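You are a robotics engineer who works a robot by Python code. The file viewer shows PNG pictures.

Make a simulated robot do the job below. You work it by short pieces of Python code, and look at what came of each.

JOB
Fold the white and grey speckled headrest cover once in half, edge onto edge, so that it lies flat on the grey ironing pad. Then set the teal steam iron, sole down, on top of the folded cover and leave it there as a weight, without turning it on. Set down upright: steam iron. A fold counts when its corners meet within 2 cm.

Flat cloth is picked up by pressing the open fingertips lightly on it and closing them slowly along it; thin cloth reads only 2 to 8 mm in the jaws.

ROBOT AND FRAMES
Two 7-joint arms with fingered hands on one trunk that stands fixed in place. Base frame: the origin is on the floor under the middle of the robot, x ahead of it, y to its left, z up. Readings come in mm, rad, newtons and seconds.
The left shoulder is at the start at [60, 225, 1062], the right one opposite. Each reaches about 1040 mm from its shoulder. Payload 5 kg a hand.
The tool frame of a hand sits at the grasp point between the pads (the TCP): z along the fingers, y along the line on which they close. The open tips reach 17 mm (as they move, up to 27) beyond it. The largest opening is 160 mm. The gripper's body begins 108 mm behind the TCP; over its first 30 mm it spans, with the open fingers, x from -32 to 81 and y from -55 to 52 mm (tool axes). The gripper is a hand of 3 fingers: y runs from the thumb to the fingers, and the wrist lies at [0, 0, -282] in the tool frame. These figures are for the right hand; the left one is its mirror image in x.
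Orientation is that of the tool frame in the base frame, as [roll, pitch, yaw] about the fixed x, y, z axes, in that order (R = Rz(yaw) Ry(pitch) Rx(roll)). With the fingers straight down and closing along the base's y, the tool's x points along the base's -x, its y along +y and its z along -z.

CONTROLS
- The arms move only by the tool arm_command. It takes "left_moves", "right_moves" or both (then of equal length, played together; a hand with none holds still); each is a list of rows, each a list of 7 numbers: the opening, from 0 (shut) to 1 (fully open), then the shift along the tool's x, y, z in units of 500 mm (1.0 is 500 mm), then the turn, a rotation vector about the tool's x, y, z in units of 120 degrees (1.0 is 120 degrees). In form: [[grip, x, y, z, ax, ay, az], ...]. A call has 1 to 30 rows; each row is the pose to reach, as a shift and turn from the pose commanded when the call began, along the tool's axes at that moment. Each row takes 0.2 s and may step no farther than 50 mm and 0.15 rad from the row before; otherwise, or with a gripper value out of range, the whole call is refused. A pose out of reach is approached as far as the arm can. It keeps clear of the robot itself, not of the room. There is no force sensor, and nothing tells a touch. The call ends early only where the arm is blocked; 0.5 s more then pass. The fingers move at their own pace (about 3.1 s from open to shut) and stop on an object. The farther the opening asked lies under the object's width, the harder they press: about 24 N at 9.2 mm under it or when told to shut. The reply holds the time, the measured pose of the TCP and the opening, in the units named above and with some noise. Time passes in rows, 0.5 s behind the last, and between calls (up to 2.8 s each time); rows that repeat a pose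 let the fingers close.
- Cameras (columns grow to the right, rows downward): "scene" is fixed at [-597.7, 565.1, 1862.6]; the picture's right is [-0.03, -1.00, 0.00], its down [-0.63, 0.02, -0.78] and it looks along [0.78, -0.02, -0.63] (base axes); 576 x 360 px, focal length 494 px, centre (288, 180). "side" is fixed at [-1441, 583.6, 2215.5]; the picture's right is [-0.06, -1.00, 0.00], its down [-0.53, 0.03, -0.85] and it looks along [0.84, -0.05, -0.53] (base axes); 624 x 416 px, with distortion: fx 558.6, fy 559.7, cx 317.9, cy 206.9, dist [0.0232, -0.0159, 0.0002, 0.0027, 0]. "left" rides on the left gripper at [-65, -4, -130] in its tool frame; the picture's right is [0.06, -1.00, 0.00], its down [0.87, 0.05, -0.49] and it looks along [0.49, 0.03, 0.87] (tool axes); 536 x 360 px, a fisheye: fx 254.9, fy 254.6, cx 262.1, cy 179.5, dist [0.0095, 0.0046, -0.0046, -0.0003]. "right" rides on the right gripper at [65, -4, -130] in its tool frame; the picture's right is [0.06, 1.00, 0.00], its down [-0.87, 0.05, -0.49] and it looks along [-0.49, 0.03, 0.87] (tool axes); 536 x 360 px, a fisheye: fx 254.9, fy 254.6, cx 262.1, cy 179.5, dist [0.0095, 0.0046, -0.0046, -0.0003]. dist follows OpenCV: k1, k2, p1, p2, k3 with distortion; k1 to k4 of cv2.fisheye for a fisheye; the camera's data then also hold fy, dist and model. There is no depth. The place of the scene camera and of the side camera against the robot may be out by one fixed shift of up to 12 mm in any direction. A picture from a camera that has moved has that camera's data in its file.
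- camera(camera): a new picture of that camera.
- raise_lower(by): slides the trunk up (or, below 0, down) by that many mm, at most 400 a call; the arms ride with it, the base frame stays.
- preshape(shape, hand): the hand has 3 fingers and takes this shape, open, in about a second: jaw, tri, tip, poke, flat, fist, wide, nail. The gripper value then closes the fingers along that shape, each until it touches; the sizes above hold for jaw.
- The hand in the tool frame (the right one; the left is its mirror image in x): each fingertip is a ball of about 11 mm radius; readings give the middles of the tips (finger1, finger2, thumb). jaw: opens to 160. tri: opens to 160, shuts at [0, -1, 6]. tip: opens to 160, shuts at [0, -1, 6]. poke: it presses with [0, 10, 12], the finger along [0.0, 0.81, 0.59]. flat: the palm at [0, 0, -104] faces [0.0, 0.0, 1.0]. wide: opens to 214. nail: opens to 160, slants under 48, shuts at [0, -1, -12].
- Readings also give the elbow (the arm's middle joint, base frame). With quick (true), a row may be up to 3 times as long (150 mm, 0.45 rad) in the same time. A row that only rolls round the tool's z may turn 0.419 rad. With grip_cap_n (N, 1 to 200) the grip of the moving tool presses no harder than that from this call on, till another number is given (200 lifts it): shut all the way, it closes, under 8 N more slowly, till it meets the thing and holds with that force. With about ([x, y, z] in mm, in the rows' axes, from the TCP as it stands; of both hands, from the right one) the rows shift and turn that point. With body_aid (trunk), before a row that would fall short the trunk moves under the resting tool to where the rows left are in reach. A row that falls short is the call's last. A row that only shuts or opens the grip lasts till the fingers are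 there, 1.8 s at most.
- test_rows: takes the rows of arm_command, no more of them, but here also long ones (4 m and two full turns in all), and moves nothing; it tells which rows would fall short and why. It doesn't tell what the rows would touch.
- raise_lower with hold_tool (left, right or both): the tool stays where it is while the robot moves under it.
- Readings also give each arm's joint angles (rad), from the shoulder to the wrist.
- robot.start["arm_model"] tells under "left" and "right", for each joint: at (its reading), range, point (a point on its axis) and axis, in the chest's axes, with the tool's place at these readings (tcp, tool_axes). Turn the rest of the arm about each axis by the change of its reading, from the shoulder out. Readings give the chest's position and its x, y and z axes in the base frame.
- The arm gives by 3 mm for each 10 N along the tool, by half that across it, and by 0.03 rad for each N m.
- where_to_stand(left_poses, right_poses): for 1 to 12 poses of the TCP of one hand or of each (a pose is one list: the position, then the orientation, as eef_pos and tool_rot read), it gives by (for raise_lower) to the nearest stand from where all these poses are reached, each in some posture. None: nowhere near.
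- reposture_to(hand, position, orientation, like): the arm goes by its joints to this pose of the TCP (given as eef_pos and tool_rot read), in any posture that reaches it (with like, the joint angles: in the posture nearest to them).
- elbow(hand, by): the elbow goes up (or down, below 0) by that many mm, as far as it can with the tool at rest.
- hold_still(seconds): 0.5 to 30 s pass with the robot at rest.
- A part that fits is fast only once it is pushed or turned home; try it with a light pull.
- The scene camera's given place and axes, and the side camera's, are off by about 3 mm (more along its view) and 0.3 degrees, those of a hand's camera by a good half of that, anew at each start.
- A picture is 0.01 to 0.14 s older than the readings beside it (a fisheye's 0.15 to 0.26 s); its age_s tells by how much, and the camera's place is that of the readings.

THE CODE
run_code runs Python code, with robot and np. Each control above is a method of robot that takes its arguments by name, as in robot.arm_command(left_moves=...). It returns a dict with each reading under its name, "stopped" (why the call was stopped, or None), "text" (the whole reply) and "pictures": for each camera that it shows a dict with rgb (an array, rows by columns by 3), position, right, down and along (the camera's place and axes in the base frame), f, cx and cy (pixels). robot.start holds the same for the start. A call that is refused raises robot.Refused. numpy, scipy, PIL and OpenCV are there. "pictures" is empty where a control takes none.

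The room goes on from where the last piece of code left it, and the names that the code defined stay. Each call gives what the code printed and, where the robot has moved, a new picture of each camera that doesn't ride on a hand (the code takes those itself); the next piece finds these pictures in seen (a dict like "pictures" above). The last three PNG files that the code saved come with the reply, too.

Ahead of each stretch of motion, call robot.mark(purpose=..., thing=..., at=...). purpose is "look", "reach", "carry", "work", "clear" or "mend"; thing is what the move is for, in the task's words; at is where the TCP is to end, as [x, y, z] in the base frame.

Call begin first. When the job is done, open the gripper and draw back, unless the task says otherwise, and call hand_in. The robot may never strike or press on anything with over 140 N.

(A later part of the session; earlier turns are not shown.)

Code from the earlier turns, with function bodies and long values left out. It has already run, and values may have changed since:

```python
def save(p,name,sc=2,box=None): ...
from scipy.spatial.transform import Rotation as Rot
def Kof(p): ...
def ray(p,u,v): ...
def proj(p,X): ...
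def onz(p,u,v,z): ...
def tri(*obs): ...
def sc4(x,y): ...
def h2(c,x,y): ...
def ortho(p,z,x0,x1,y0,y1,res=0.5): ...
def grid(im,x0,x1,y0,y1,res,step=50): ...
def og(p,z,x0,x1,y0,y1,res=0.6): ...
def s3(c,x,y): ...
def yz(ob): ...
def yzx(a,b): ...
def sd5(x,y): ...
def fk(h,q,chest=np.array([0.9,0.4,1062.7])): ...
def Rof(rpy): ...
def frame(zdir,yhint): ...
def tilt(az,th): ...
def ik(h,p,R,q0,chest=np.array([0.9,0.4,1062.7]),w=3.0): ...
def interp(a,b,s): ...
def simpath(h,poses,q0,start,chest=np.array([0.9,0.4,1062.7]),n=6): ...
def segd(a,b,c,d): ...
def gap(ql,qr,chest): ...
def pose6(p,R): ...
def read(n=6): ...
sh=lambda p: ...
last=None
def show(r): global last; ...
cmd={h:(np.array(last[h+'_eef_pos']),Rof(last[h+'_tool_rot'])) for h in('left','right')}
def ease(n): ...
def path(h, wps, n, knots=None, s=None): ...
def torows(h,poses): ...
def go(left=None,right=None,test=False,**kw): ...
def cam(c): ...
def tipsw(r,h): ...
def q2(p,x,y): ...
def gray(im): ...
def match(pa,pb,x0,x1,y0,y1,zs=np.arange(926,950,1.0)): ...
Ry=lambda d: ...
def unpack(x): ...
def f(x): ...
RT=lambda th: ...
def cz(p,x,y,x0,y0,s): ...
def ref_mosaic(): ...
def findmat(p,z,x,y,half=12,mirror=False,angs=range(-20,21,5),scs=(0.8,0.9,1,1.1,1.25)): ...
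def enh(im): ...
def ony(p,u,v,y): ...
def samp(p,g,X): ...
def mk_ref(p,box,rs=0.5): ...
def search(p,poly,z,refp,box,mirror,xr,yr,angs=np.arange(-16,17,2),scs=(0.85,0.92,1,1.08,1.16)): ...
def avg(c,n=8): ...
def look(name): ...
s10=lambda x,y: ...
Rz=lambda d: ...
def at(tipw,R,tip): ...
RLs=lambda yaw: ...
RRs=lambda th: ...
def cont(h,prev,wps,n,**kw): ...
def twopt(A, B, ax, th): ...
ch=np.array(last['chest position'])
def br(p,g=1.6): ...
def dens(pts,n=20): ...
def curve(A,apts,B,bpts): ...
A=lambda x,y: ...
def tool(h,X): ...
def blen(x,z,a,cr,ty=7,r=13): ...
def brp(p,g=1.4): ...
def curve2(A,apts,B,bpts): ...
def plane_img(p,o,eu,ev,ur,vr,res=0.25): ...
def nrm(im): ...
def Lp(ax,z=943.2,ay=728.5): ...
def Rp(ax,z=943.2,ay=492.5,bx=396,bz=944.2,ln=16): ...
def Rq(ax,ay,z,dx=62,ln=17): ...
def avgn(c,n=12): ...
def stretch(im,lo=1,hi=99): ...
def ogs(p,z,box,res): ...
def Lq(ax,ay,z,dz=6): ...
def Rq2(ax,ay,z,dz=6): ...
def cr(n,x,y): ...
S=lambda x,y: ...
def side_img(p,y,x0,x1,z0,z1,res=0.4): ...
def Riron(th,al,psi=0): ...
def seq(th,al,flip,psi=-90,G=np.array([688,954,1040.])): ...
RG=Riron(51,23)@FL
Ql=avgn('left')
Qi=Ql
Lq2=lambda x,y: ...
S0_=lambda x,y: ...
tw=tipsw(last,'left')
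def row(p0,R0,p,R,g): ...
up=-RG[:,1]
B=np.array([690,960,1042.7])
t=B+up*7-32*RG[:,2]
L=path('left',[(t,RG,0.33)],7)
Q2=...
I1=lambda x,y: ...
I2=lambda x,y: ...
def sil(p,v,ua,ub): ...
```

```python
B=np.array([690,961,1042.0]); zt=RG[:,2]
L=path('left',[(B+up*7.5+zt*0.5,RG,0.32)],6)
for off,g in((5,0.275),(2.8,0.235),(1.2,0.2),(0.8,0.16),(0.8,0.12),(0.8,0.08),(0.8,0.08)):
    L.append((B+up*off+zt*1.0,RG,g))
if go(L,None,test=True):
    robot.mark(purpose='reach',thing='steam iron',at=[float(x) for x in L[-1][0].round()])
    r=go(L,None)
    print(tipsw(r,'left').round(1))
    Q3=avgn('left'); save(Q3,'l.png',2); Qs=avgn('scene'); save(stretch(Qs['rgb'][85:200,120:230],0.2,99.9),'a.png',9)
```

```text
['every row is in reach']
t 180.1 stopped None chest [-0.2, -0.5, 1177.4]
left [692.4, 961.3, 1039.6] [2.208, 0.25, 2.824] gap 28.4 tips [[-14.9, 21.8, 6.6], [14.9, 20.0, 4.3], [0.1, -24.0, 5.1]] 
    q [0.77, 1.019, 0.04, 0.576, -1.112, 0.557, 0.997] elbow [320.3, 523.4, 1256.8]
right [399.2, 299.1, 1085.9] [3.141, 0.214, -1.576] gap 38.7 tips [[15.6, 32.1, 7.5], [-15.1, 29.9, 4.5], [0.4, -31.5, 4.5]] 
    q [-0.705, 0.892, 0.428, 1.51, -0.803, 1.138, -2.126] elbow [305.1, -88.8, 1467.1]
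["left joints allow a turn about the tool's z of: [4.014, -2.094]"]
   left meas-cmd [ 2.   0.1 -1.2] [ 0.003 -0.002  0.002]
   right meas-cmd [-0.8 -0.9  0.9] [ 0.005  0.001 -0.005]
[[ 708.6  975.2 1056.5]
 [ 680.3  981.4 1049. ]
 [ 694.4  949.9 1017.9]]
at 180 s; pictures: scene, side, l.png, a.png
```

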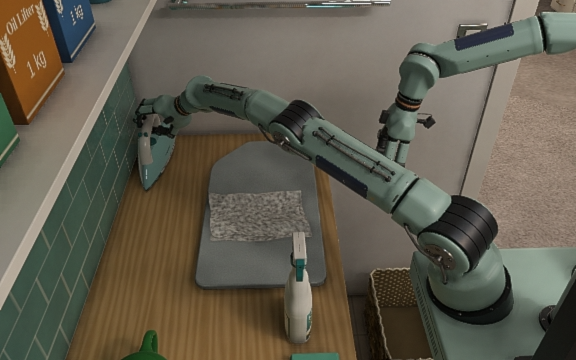

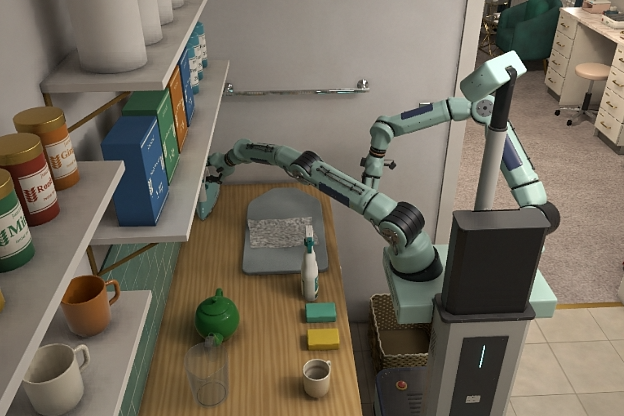

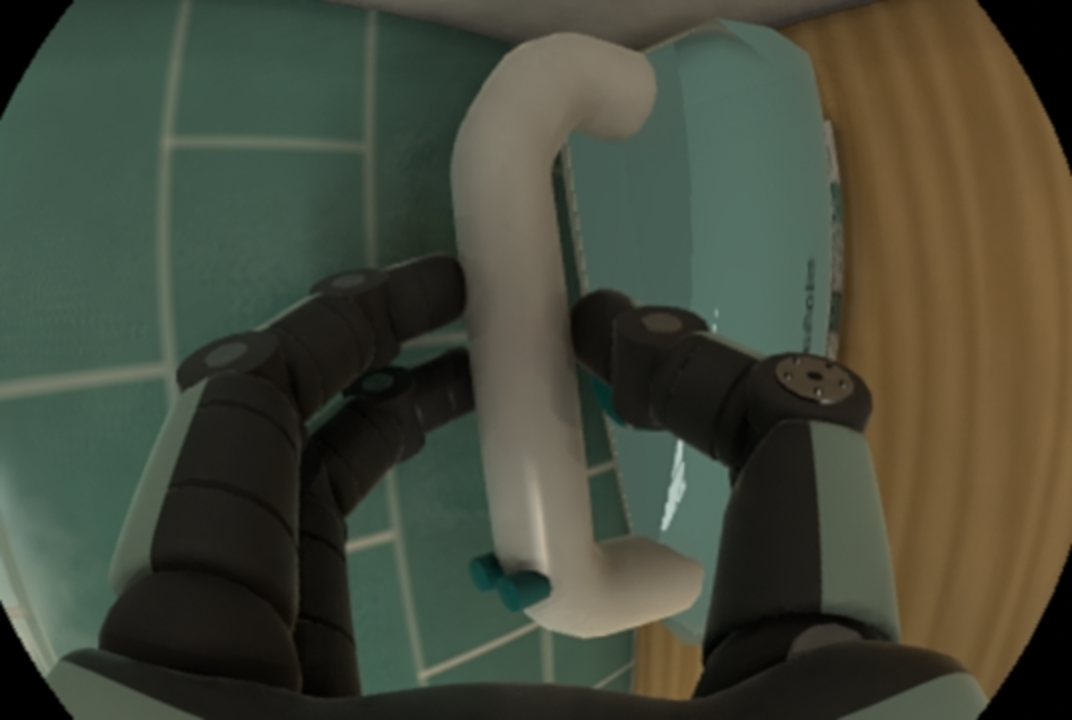

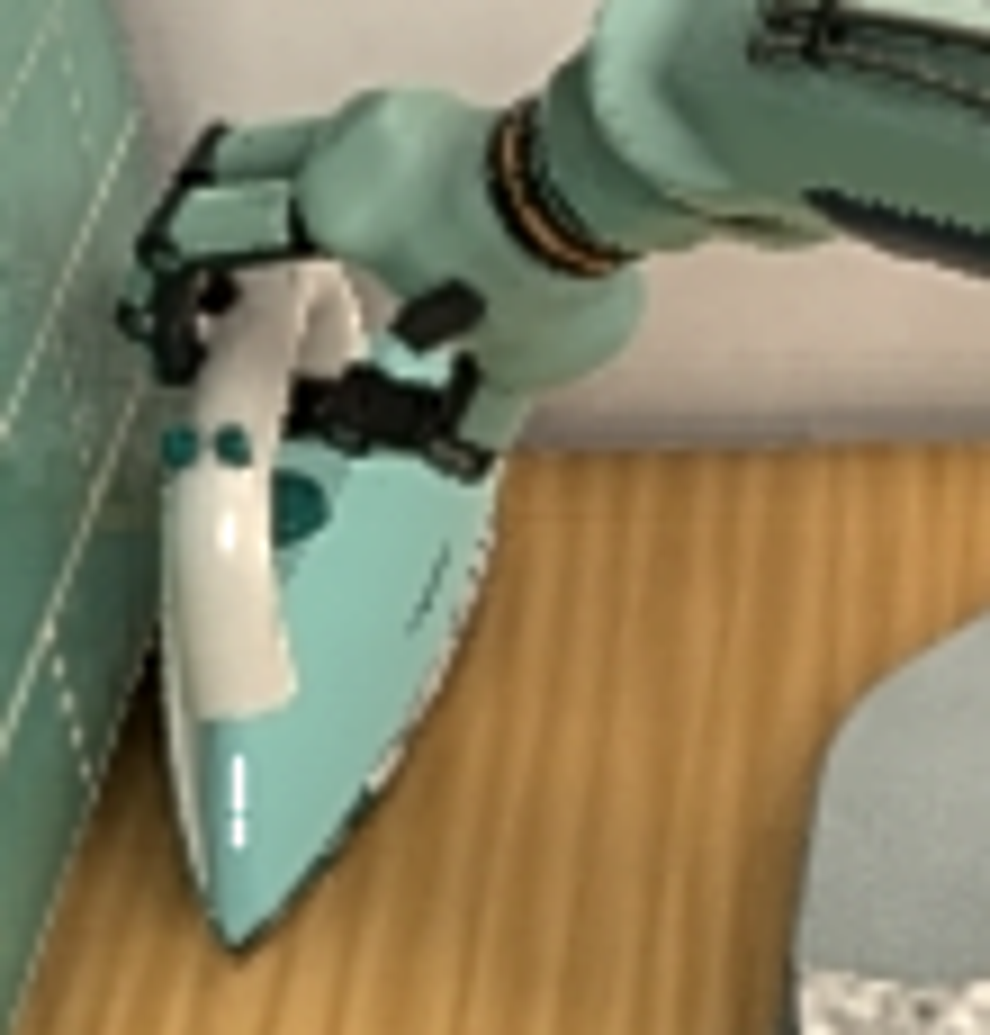

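```python
Gp=cmd['left'][0].copy()
L=path('left',[(Gp+[-1,-1,15],RG,0.08),(Gp+[-14,-16,45],RG,0.08)],9,knots=[0,0.42,1])
if go(L,None,test=True):
    robot.mark(purpose='carry',thing='steam iron',at=[float(x) for x in L[-1][0].round()])
    r=go(L,None)
    Q4=avgn('left'); save(Q4,'l.png',2); Qs=avgn('scene'); save(stretch(Qs['rgb'][85:200,120:230],0.2,99.9),'a.png',9)
    Qr=avgn('right'); save(br(Qr,1.3),'r.png',8,(130,265,240,345))
```

```text
['every row is in reach']
t 183.0 stopped None chest [0.2, 1.4, 1176.2]
left [676.1, 946.1, 1085.3] [2.215, 0.249, 2.827] gap 27.4 tips [[-15.2, 19.8, 4.9], [14.5, 17.4, 3.7], [0.0, -27.3, 4.2]] 
    q [0.737, 0.86, -0.012, 0.78, -1.131, 0.534, 1.08] elbow [303.0, 512.7, 1322.7]
right [400.7, 300.8, 1085.8] [3.14, 0.212, -1.576] gap 38.7 tips [[15.6, 32.1, 7.5], [-15.1, 29.9, 4.5], [0.4, -31.5, 4.5]] 
    q [-0.705, 0.894, 0.426, 1.51, -0.805, 1.136, -2.124] elbow [304.1, -85.3, 1467.3]
["left joints allow a turn about the tool's z of: [4.014, -2.967]"]
   left meas-cmd [-0.3  0.9 -0.5] [-0.004  0.001  0.003]
   right meas-cmd [0.7 0.8 0.8] [ 0.003  0.002 -0.005]
at 183 s; pictures: scene, side, l.png, a.png, r.png
```

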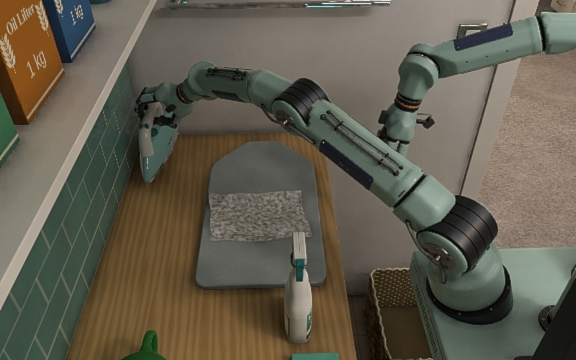

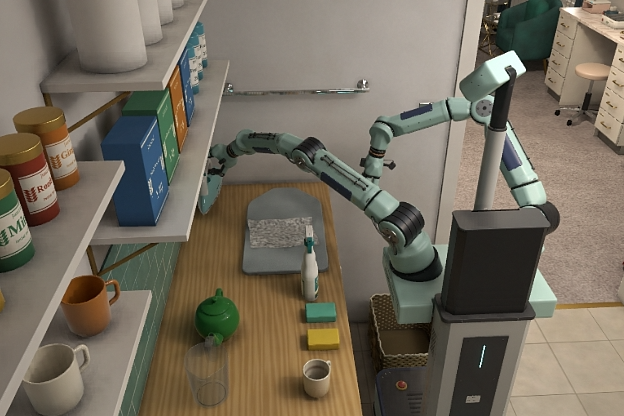

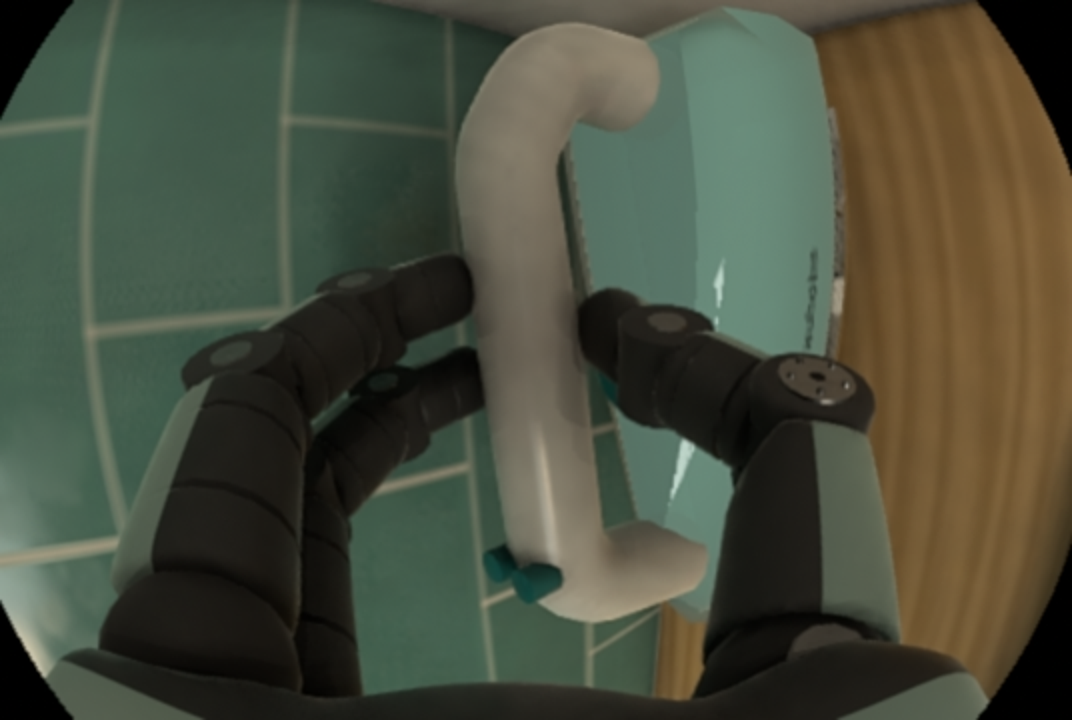

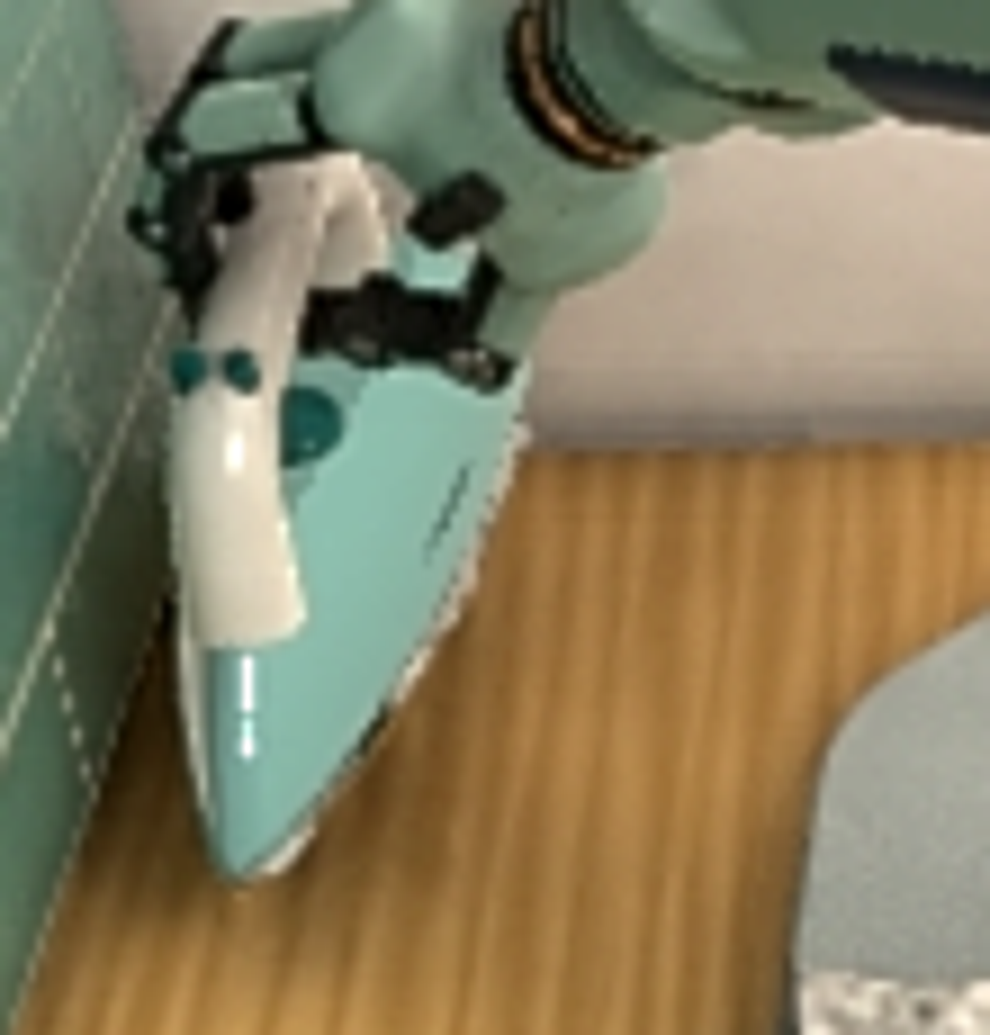

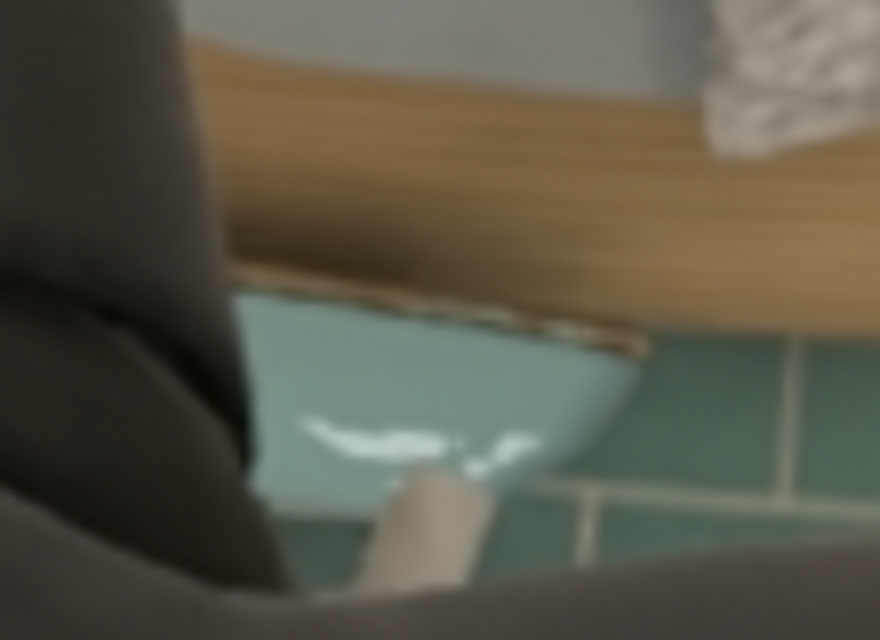

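```python
Lw=[((570,812,1106.),Rz(-23)@RG,0.08),((455,672,1108.),Rz(-66)@RG,0.08),((393,590,1088.),Rz(-90)@RG,0.08)]
L=path('left',Lw,30)
ql=np.array(last['left_joint angles']); qs=[]
for p_,R_,g_ in L:
    ql,e_=ik('left',p_,R_,ql,ch); qs.append(ql.copy())
print(np.abs(np.diff(qs,axis=0)).max(0).round(2), qs[-1].round(2))
print(max(np.linalg.norm(a_[0]-b_[0]) for a_,b_ in zip(L,L[1:])))
if go(L,None,test=True):
    robot.mark(purpose='carry',thing='steam iron',at=[393,590,1088])
    r=go(L,None)
    Q5=avgn('left'); save(Q5,'l.png',2); Qs=avgn('scene'); save(stretch(Qs['rgb'][140:260,180:340],0.2,99.9),'a.png',8)
    Qr=avgn('right'); save(br(Qr,1.2),'r.png',6,(170,150,360,345))
```

```text
[0.12 0.05 0.2  0.1  0.16 0.16 0.11] [ 0.71  0.25 -0.66  1.92 -1.65 -1.52  1.43]
23.956889141228444
['every row is in reach']
t 190.7 stopped None chest [-0.1, 1.1, 1176.4]
left [393.2, 590.3, 1087.6] [2.212, 0.249, 1.248] gap 26.3 tips [[-15.4, 21.0, 6.1], [14.8, 19.0, 5.5], [0.3, -25.7, 3.5]] 
    q [1.974, 0.283, 0.84, 1.918, -2.086, -1.185, 1.552] elbow [33.5, 484.6, 1487.2]
right [400.8, 300.4, 1086.0] [3.141, 0.214, -1.576] gap 38.7 tips [[15.6, 32.1, 7.5], [-15.1, 29.9, 4.5], [0.4, -31.5, 4.5]] 
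    q [-0.705, 0.894, 0.426, 1.51, -0.805, 1.136, -2.124] elbow [304.1, -85.3, 1467.3]
["left joints allow a turn about the tool's z of: [4.712, -1.396]"]
   left meas-cmd [ 0.2  0.3 -0.4] [-0.     0.001 -0.004]
   right meas-cmd [0.8 0.4 1. ] [ 0.005  0.001 -0.005]
at 191 s; pictures: scene, side, l.png, a.png, r.png
```

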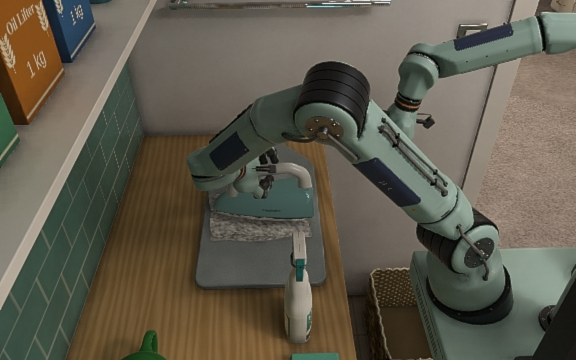

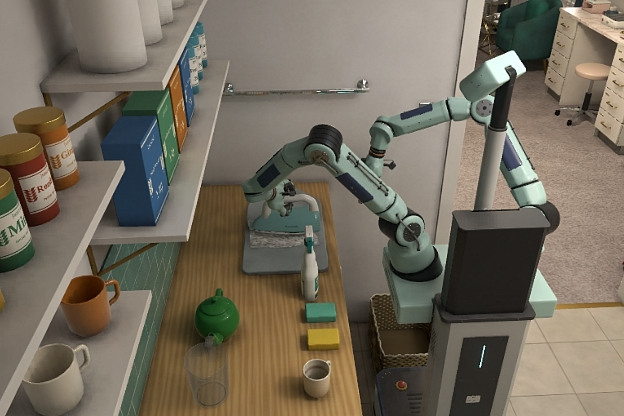

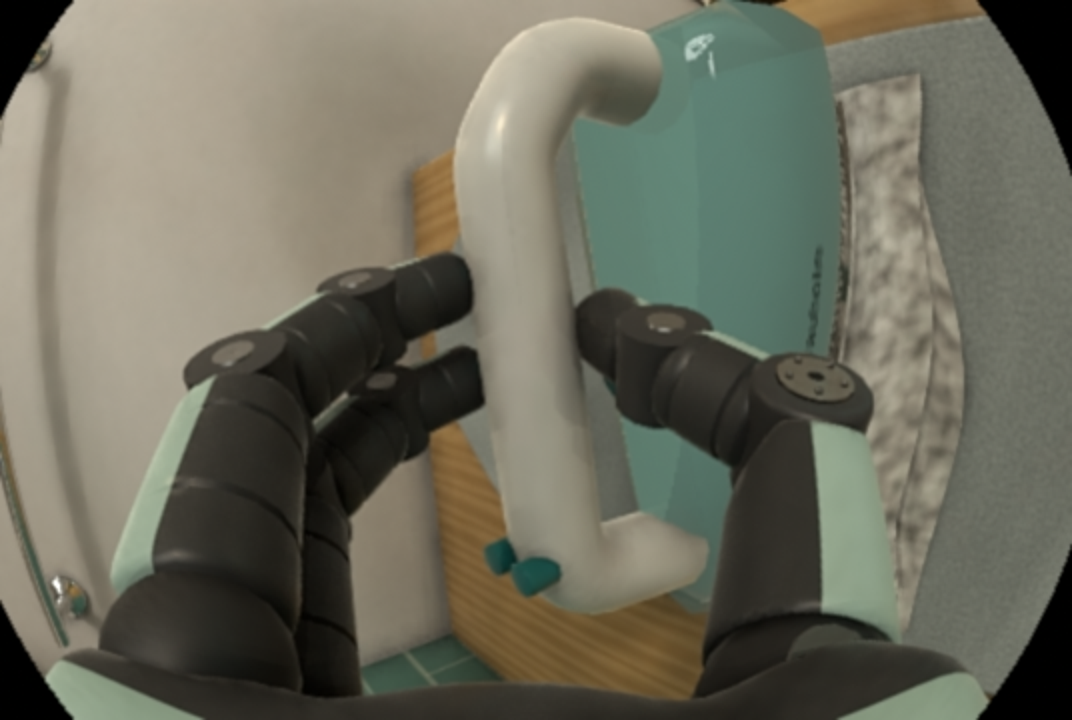

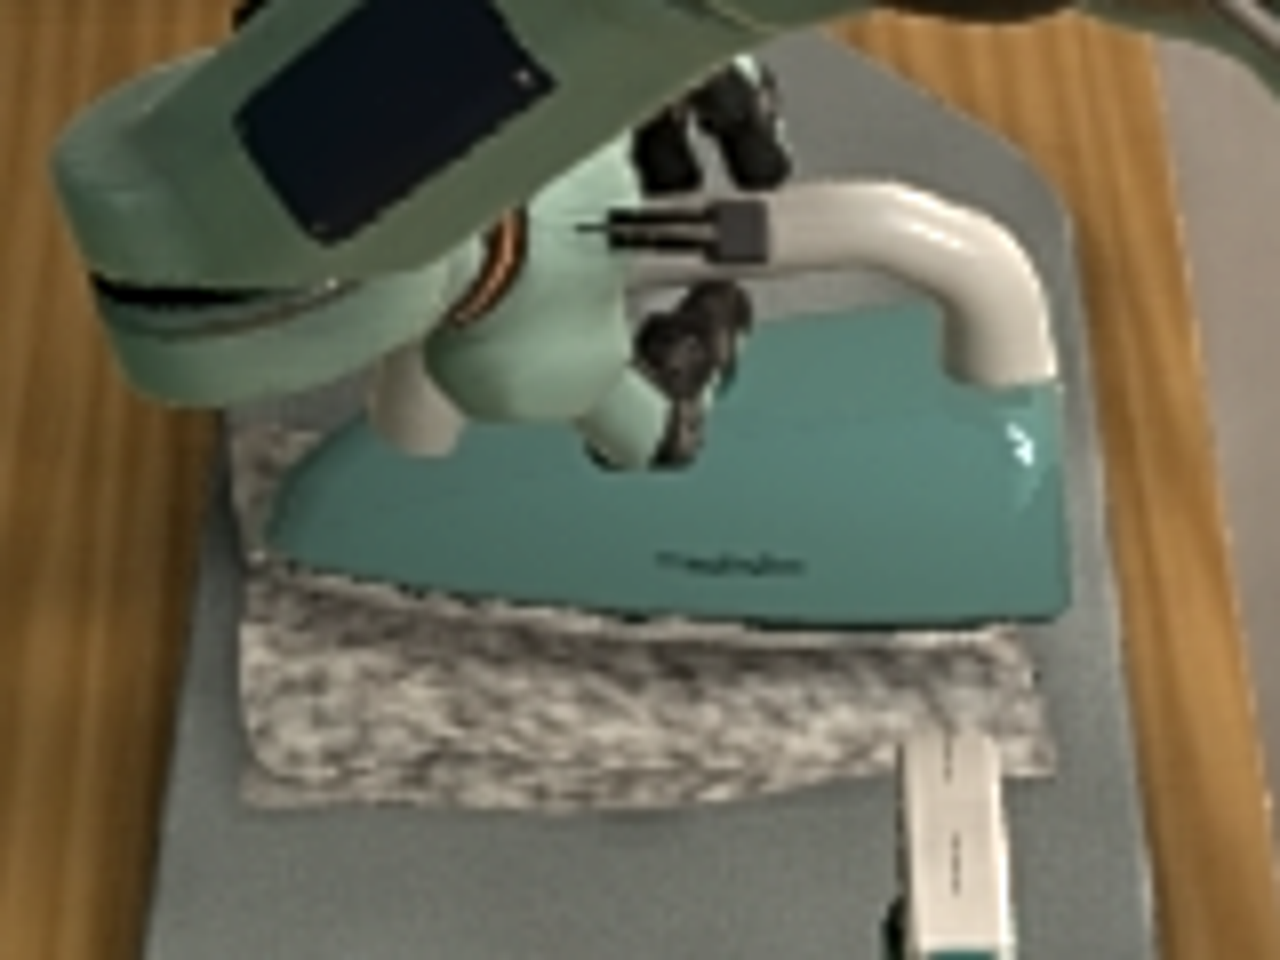

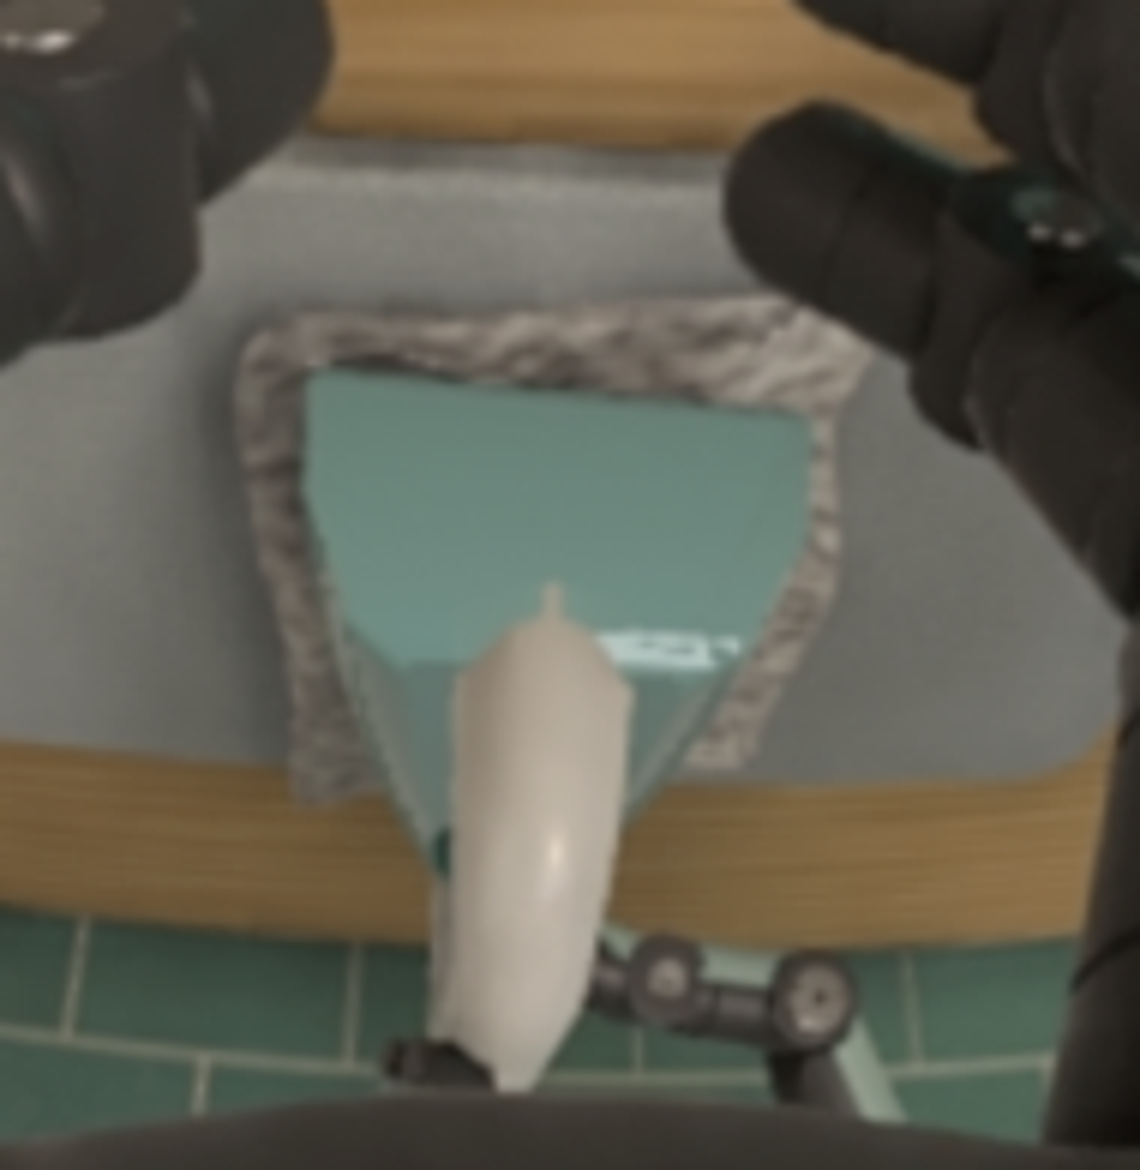

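```python
from scipy.optimize import least_squares
Sx=lambda x,y: cz(Qs,x,y,180,140,8); Rx_=lambda x,y: cz(Qr,x,y,170,150,6)
print('rear near bottom',tri(Sx(1066,612),Rx_(810,415)),tri(q2(Q5,822,36),Rx_(810,415)))
print('tip',tri(Sx(256,556),q2(Q5,703,612)))
save(np.hstack([Q3['rgb'][0:330,220:440],Q5['rgb'][0:330,220:440]]),'l.png',3.3)
```

```text
rear near bottom (array([334.9, 472.5, 979. ]), [1.6, 1.6]) (array([333.1, 475.3, 974.9]), [0.1, 0.1])
tip (array([399.5, 746.6, 963.4]), [8.3, 8.3])
at 191 s; pictures: l.png
```

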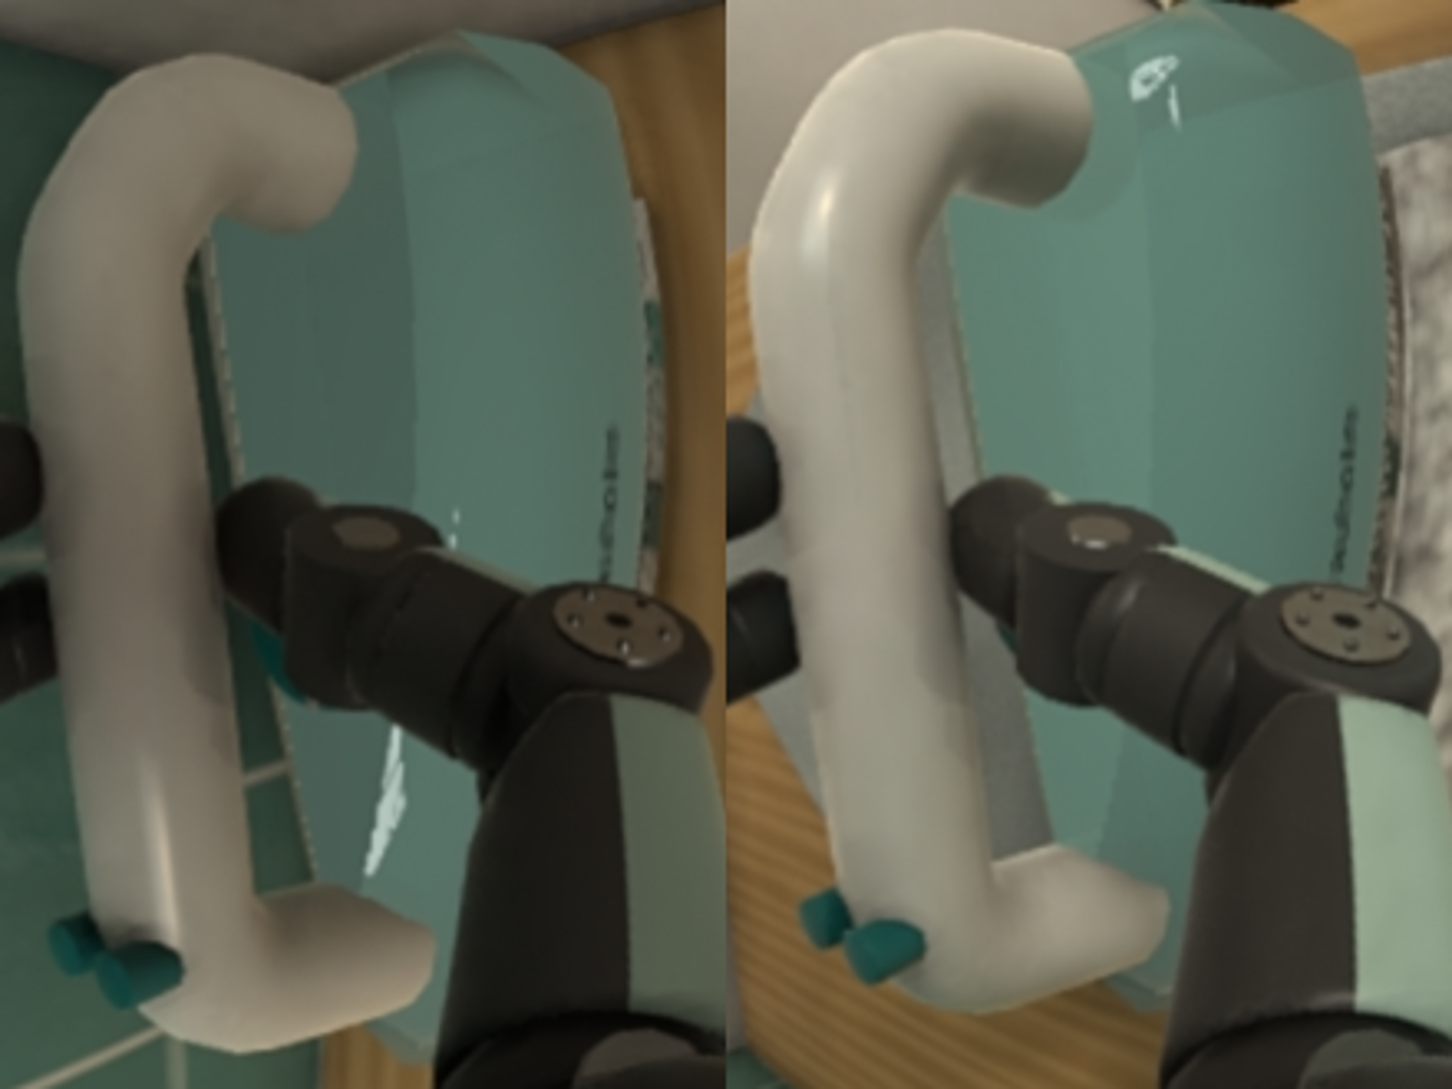

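```python
pr=[((116,979),(866,956),('z',1056)),((68,947),(820,920),('z',1056)),((459,32),(1195,3),('z',974)),((612,93),(1356,58),('z',929)),((640,199),(1385,166),('z',922)),((614,428),(1352,406),('z',941)),((252,895),(992,862),('y',958)),((420,1064),(1160,1012),('z',921))]
X3=[];U5=[]
for a_,b_,(k,v) in pr:
    ob=cz(Q3,a_[0],a_[1],220,0,3.3); X3.append(onz(*ob,v) if k=='z' else ony(*ob,v)); U5.append(cz(Q5,b_[0]-726,b_[1],220,0,3.3)[1:])
X3=np.array(X3); U5=np.array(U5); print(X3.round())
C0=np.array([692,956,1042.])
def mv(x,X): return (X-C0)@(Rot.from_rotvec(x[:3]).as_matrix()@Rz(-90)).T+x[3:]
sol=least_squares(lambda x:(proj(Q5,mv(x,X3))-U5).ravel(),np.r_[0,0,0,388,590,1088.])
print('rot deg',np.degrees(sol.x[:3]).round(2),'pos',sol.x[3:].round(1),'res',sol.fun.round(1))
sole=np.array([[522,957,920],[775,908,920],[775,1005,920],[690,957,920.]])
print(mv(sol.x,sole).round(1))
```

```text
[[ 618.  954. 1056.]
 [ 618.  970. 1056.]
 [ 801.  925.  974.]
 [ 798.  908.  929.]
 [ 771.  908.  922.]
 [ 713.  915.  941.]
 [ 620.  958. 1019.]
 [ 508.  975.  921.]]
rot deg [-4.05  1.84 -3.33] pos [ 388.6  590.  1087.3] res [-0.5 -0.8 -0.3  0.1  0.4 -0.5 -0.2  0.1 -0.6  0.6  0.2 -0.2  0.6  1.1
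  0.3 -0.5]
[[395.1 750.7 953.5]
 [331.8 501.7 973. ]
 [428.6 496.  970.1]
 [385.5 583.4 965.5]]
at 191 s; pictures: none, as the robot has not moved
```

```python
Rc=Rot.from_rotvec(sol.x[:3]).inv().as_matrix(); C=sol.x[3:]; p0,R0=cmd['left']
RP=Rc@R0; pP=C+Rc@(p0-C)
L=path('left',[(pP+[0,0,-10],RP,0.08),(pP+[0,0,-26],RP,0.08),(pP+[0,0,-33.5],RP,0.08)],15,knots=[0,0.36,0.64,1])
print([round(float(x[0][2]),1) for x in L])
if go(L,None,test=True):
    robot.mark(purpose='carry',thing='steam iron',at=[float(x) for x in L[-1][0].round()])
    r=go(L,None)
    Q6=avgn('left'); save(Q6,'l.png',2); Qs=avgn('scene'); save(stretch(Qs['rgb'][140:260,180:340],0.2,99.9),'a.png',8)
    Qr=avgn('right'); save(br(Qr,1.2),'r.png',6,(170,150,360,345))
```

```text
[1087.9, 1087.4, 1086.4, 1084.6, 1081.7, 1078.3, 1073.1, 1066.7, 1062.1, 1059.2, 1056.8, 1055.4, 1054.8, 1054.7, 1054.6]
['every row is in reach']
t 193.8 stopped None chest [0.9, -0.1, 1176.8]
left [391.6, 590.6, 1061.0] [2.194, 0.168, 1.307] gap 27.6 tips [[-15.1, 23.6, 5.7], [14.8, 21.6, 5.7], [0.9, -23.1, 3.1]] 
    q [1.929, 0.276, 0.745, 2.019, -1.972, -1.058, 1.297] elbow [36.9, 484.6, 1484.8]
right [399.6, 299.3, 1085.1] [3.141, 0.214, -1.576] gap 38.7 tips [[15.6, 32.1, 7.5], [-15.1, 29.9, 4.5], [0.4, -31.5, 4.5]] 
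    q [-0.705, 0.894, 0.426, 1.51, -0.805, 1.134, -2.124] elbow [304.1, -85.3, 1467.3]
["left joints allow a turn about the tool's z of: [4.538, -1.745]"]
   left meas-cmd [-1.4  0.4  6.4] [ 0.002 -0.007  0.   ]
   right meas-cmd [-0.4 -0.7  0.1] [ 0.005  0.001 -0.005]
at 194 s; pictures: scene, side, l.png, a.png, r.png
```

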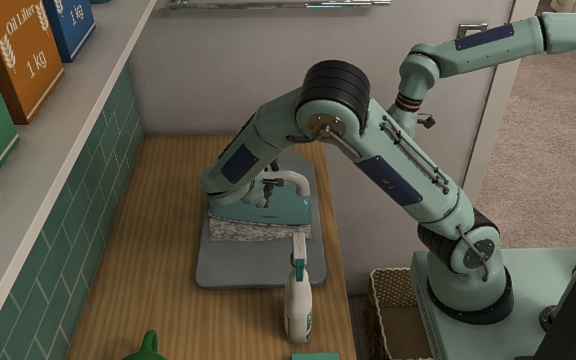

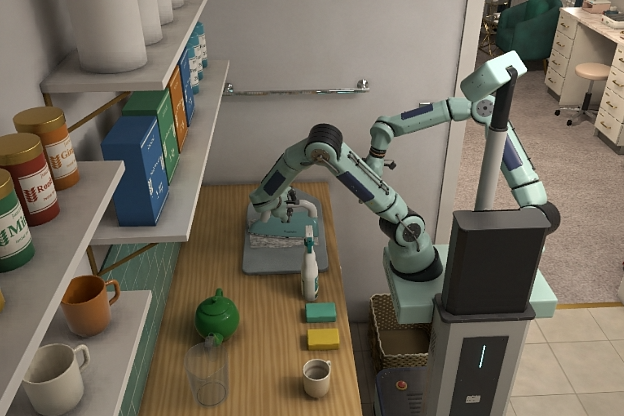

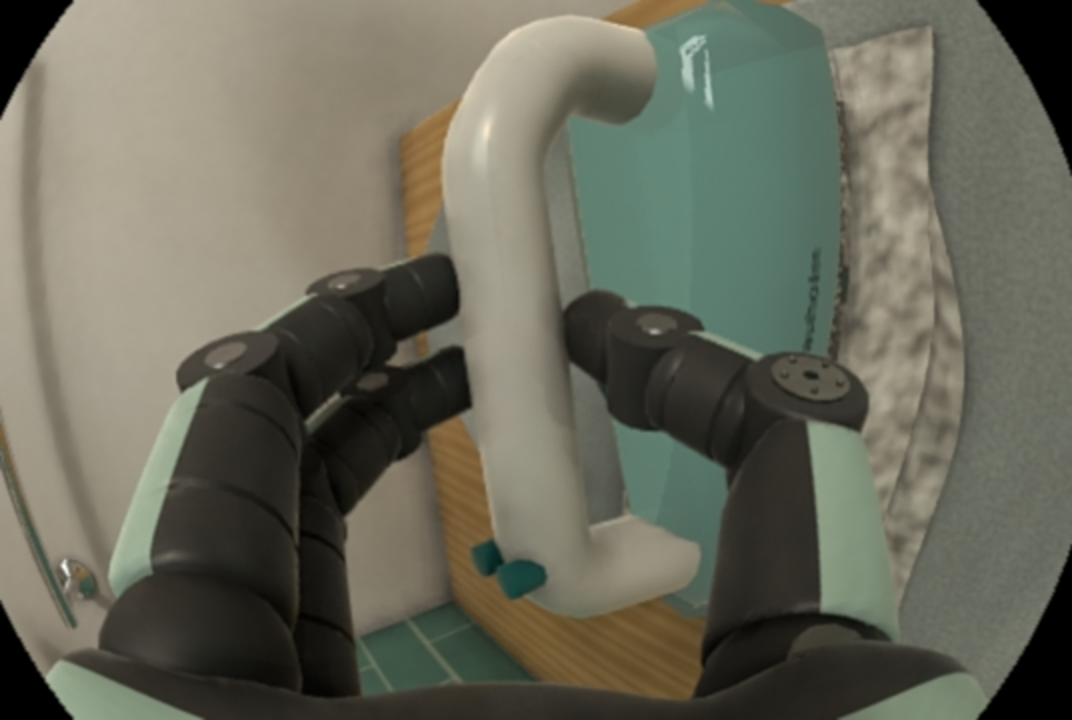

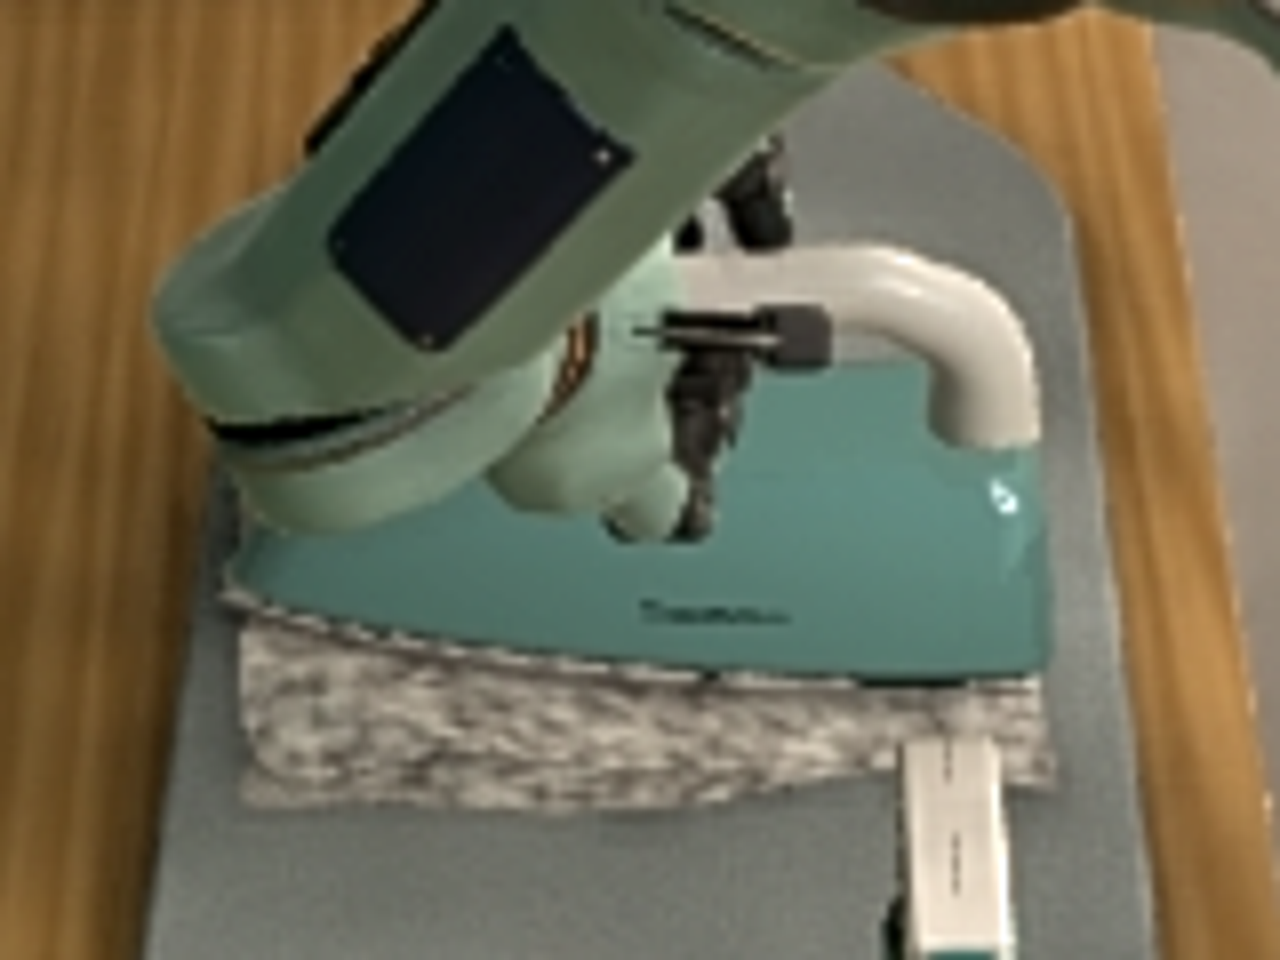

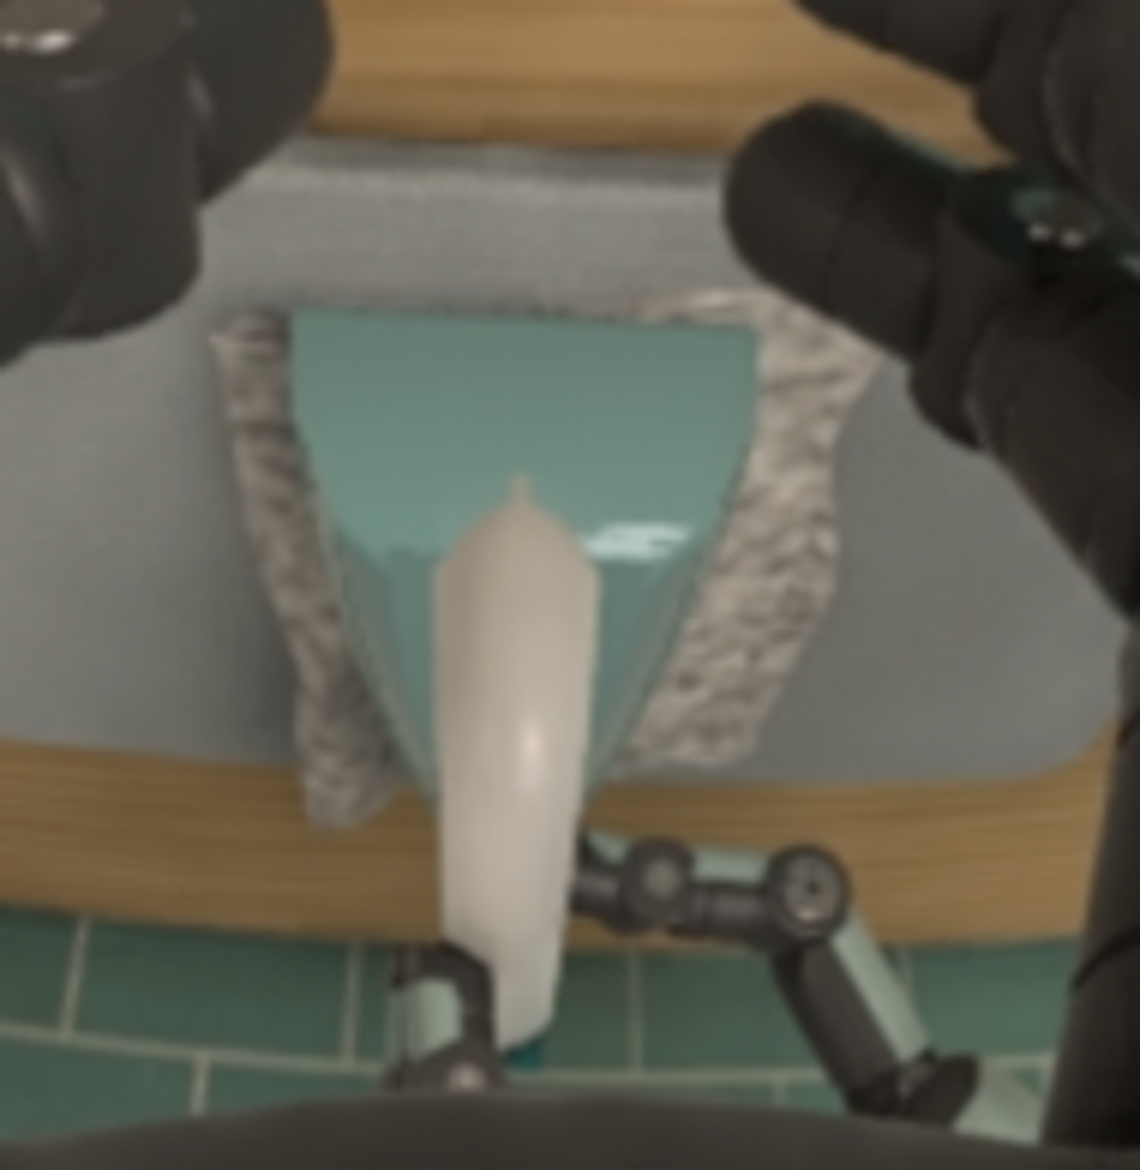

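```python
save(np.hstack([Q3['rgb'][0:330,220:440],Q6['rgb'][0:330,220:440]]),'l.png',3.3)
Sx=lambda x,y: cz(Qs,x,y,180,140,8); Rx_=lambda x,y: cz(Qr,x,y,170,150,6)
print('rear near bottom',tri(Sx(1047,667),Rx_(757,331)),tri(q2(Q6,820,34),Rx_(757,331)))
print('tip',[onz(*Sx(222,603),z).round(1) for z in(935,940,945)])
print(tipsw(last,'left').round(1))
```

```text
rear near bottom (array([341.8, 477.8, 948.6]), [0.8, 0.8]) (array([340.5, 481.4, 944.4]), [0.1, 0.1])
tip [array([396.2, 756.8, 935. ]), array([390.9, 755.8, 940. ]), array([385.5, 754.7, 945. ])]
[[ 406.2  574.  1079.1]
 [ 412.7  602.5 1072.5]
 [ 380.3  591.  1040.6]]
at 194 s; pictures: l.png
```

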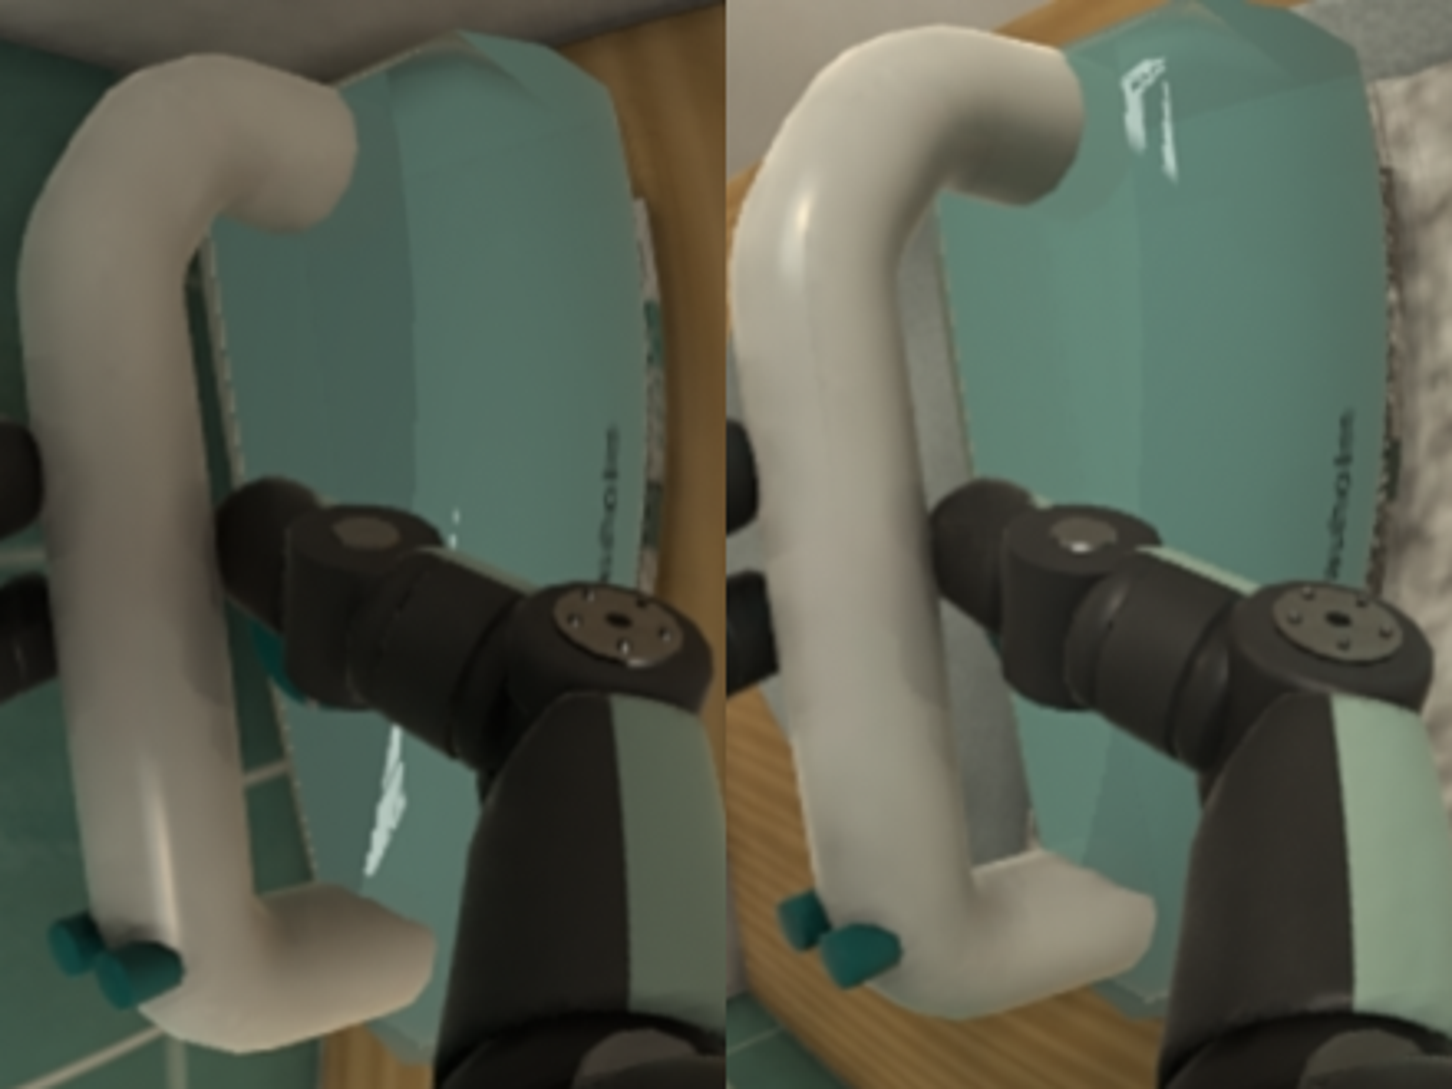

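```python
b6=[(843,960),(797,923),(1188,2),(1353,55),(1385,169),(1348,410),(970,868),(1148,1015)]
U6=np.array([cz(Q6,x-726,y,220,0,3.3)[1:] for x,y in b6])
s6=least_squares(lambda x:(proj(Q6,mv(x,X3))-U6).ravel(),np.r_[0,0,0,388,590,1060.])
print('rot deg',np.degrees(s6.x[:3]).round(2),'pos',s6.x[3:].round(1),'res',s6.fun.round(1))
print(mv(s6.x,sole).round(1))
# counter height from two hand views of its far right corner / edge features
print('counter corner',tri(q2(Q6,401,138),q2(P50['right'],63,288)),tri(q2(Q5,414,173),q2(P50['right'],63,288)))
save(og(brp(Q6),934,270,380,450,780,0.25),'l.png',1)
```

```text
rot deg [ 0.2   0.39 -0.57] pos [ 387.9  589.6 1063.9] res [-1.  -0.8  0.   0.   0.5 -1.   0.4  0.6 -1.  -0.  -0.5  0.4  1.3  1.
  0.4 -0.3]
[[389.8 760.  942.5]
 [338.3 507.5 942. ]
 [435.3 506.5 941.3]
 [388.1 592.  941.9]]
counter corner (array([829.6, 410.8, 905.9]), [1.9, 1.9]) (array([831.4, 411.5, 905.5]), [2.6, 2.6])
at 194 s; pictures: l.png
```

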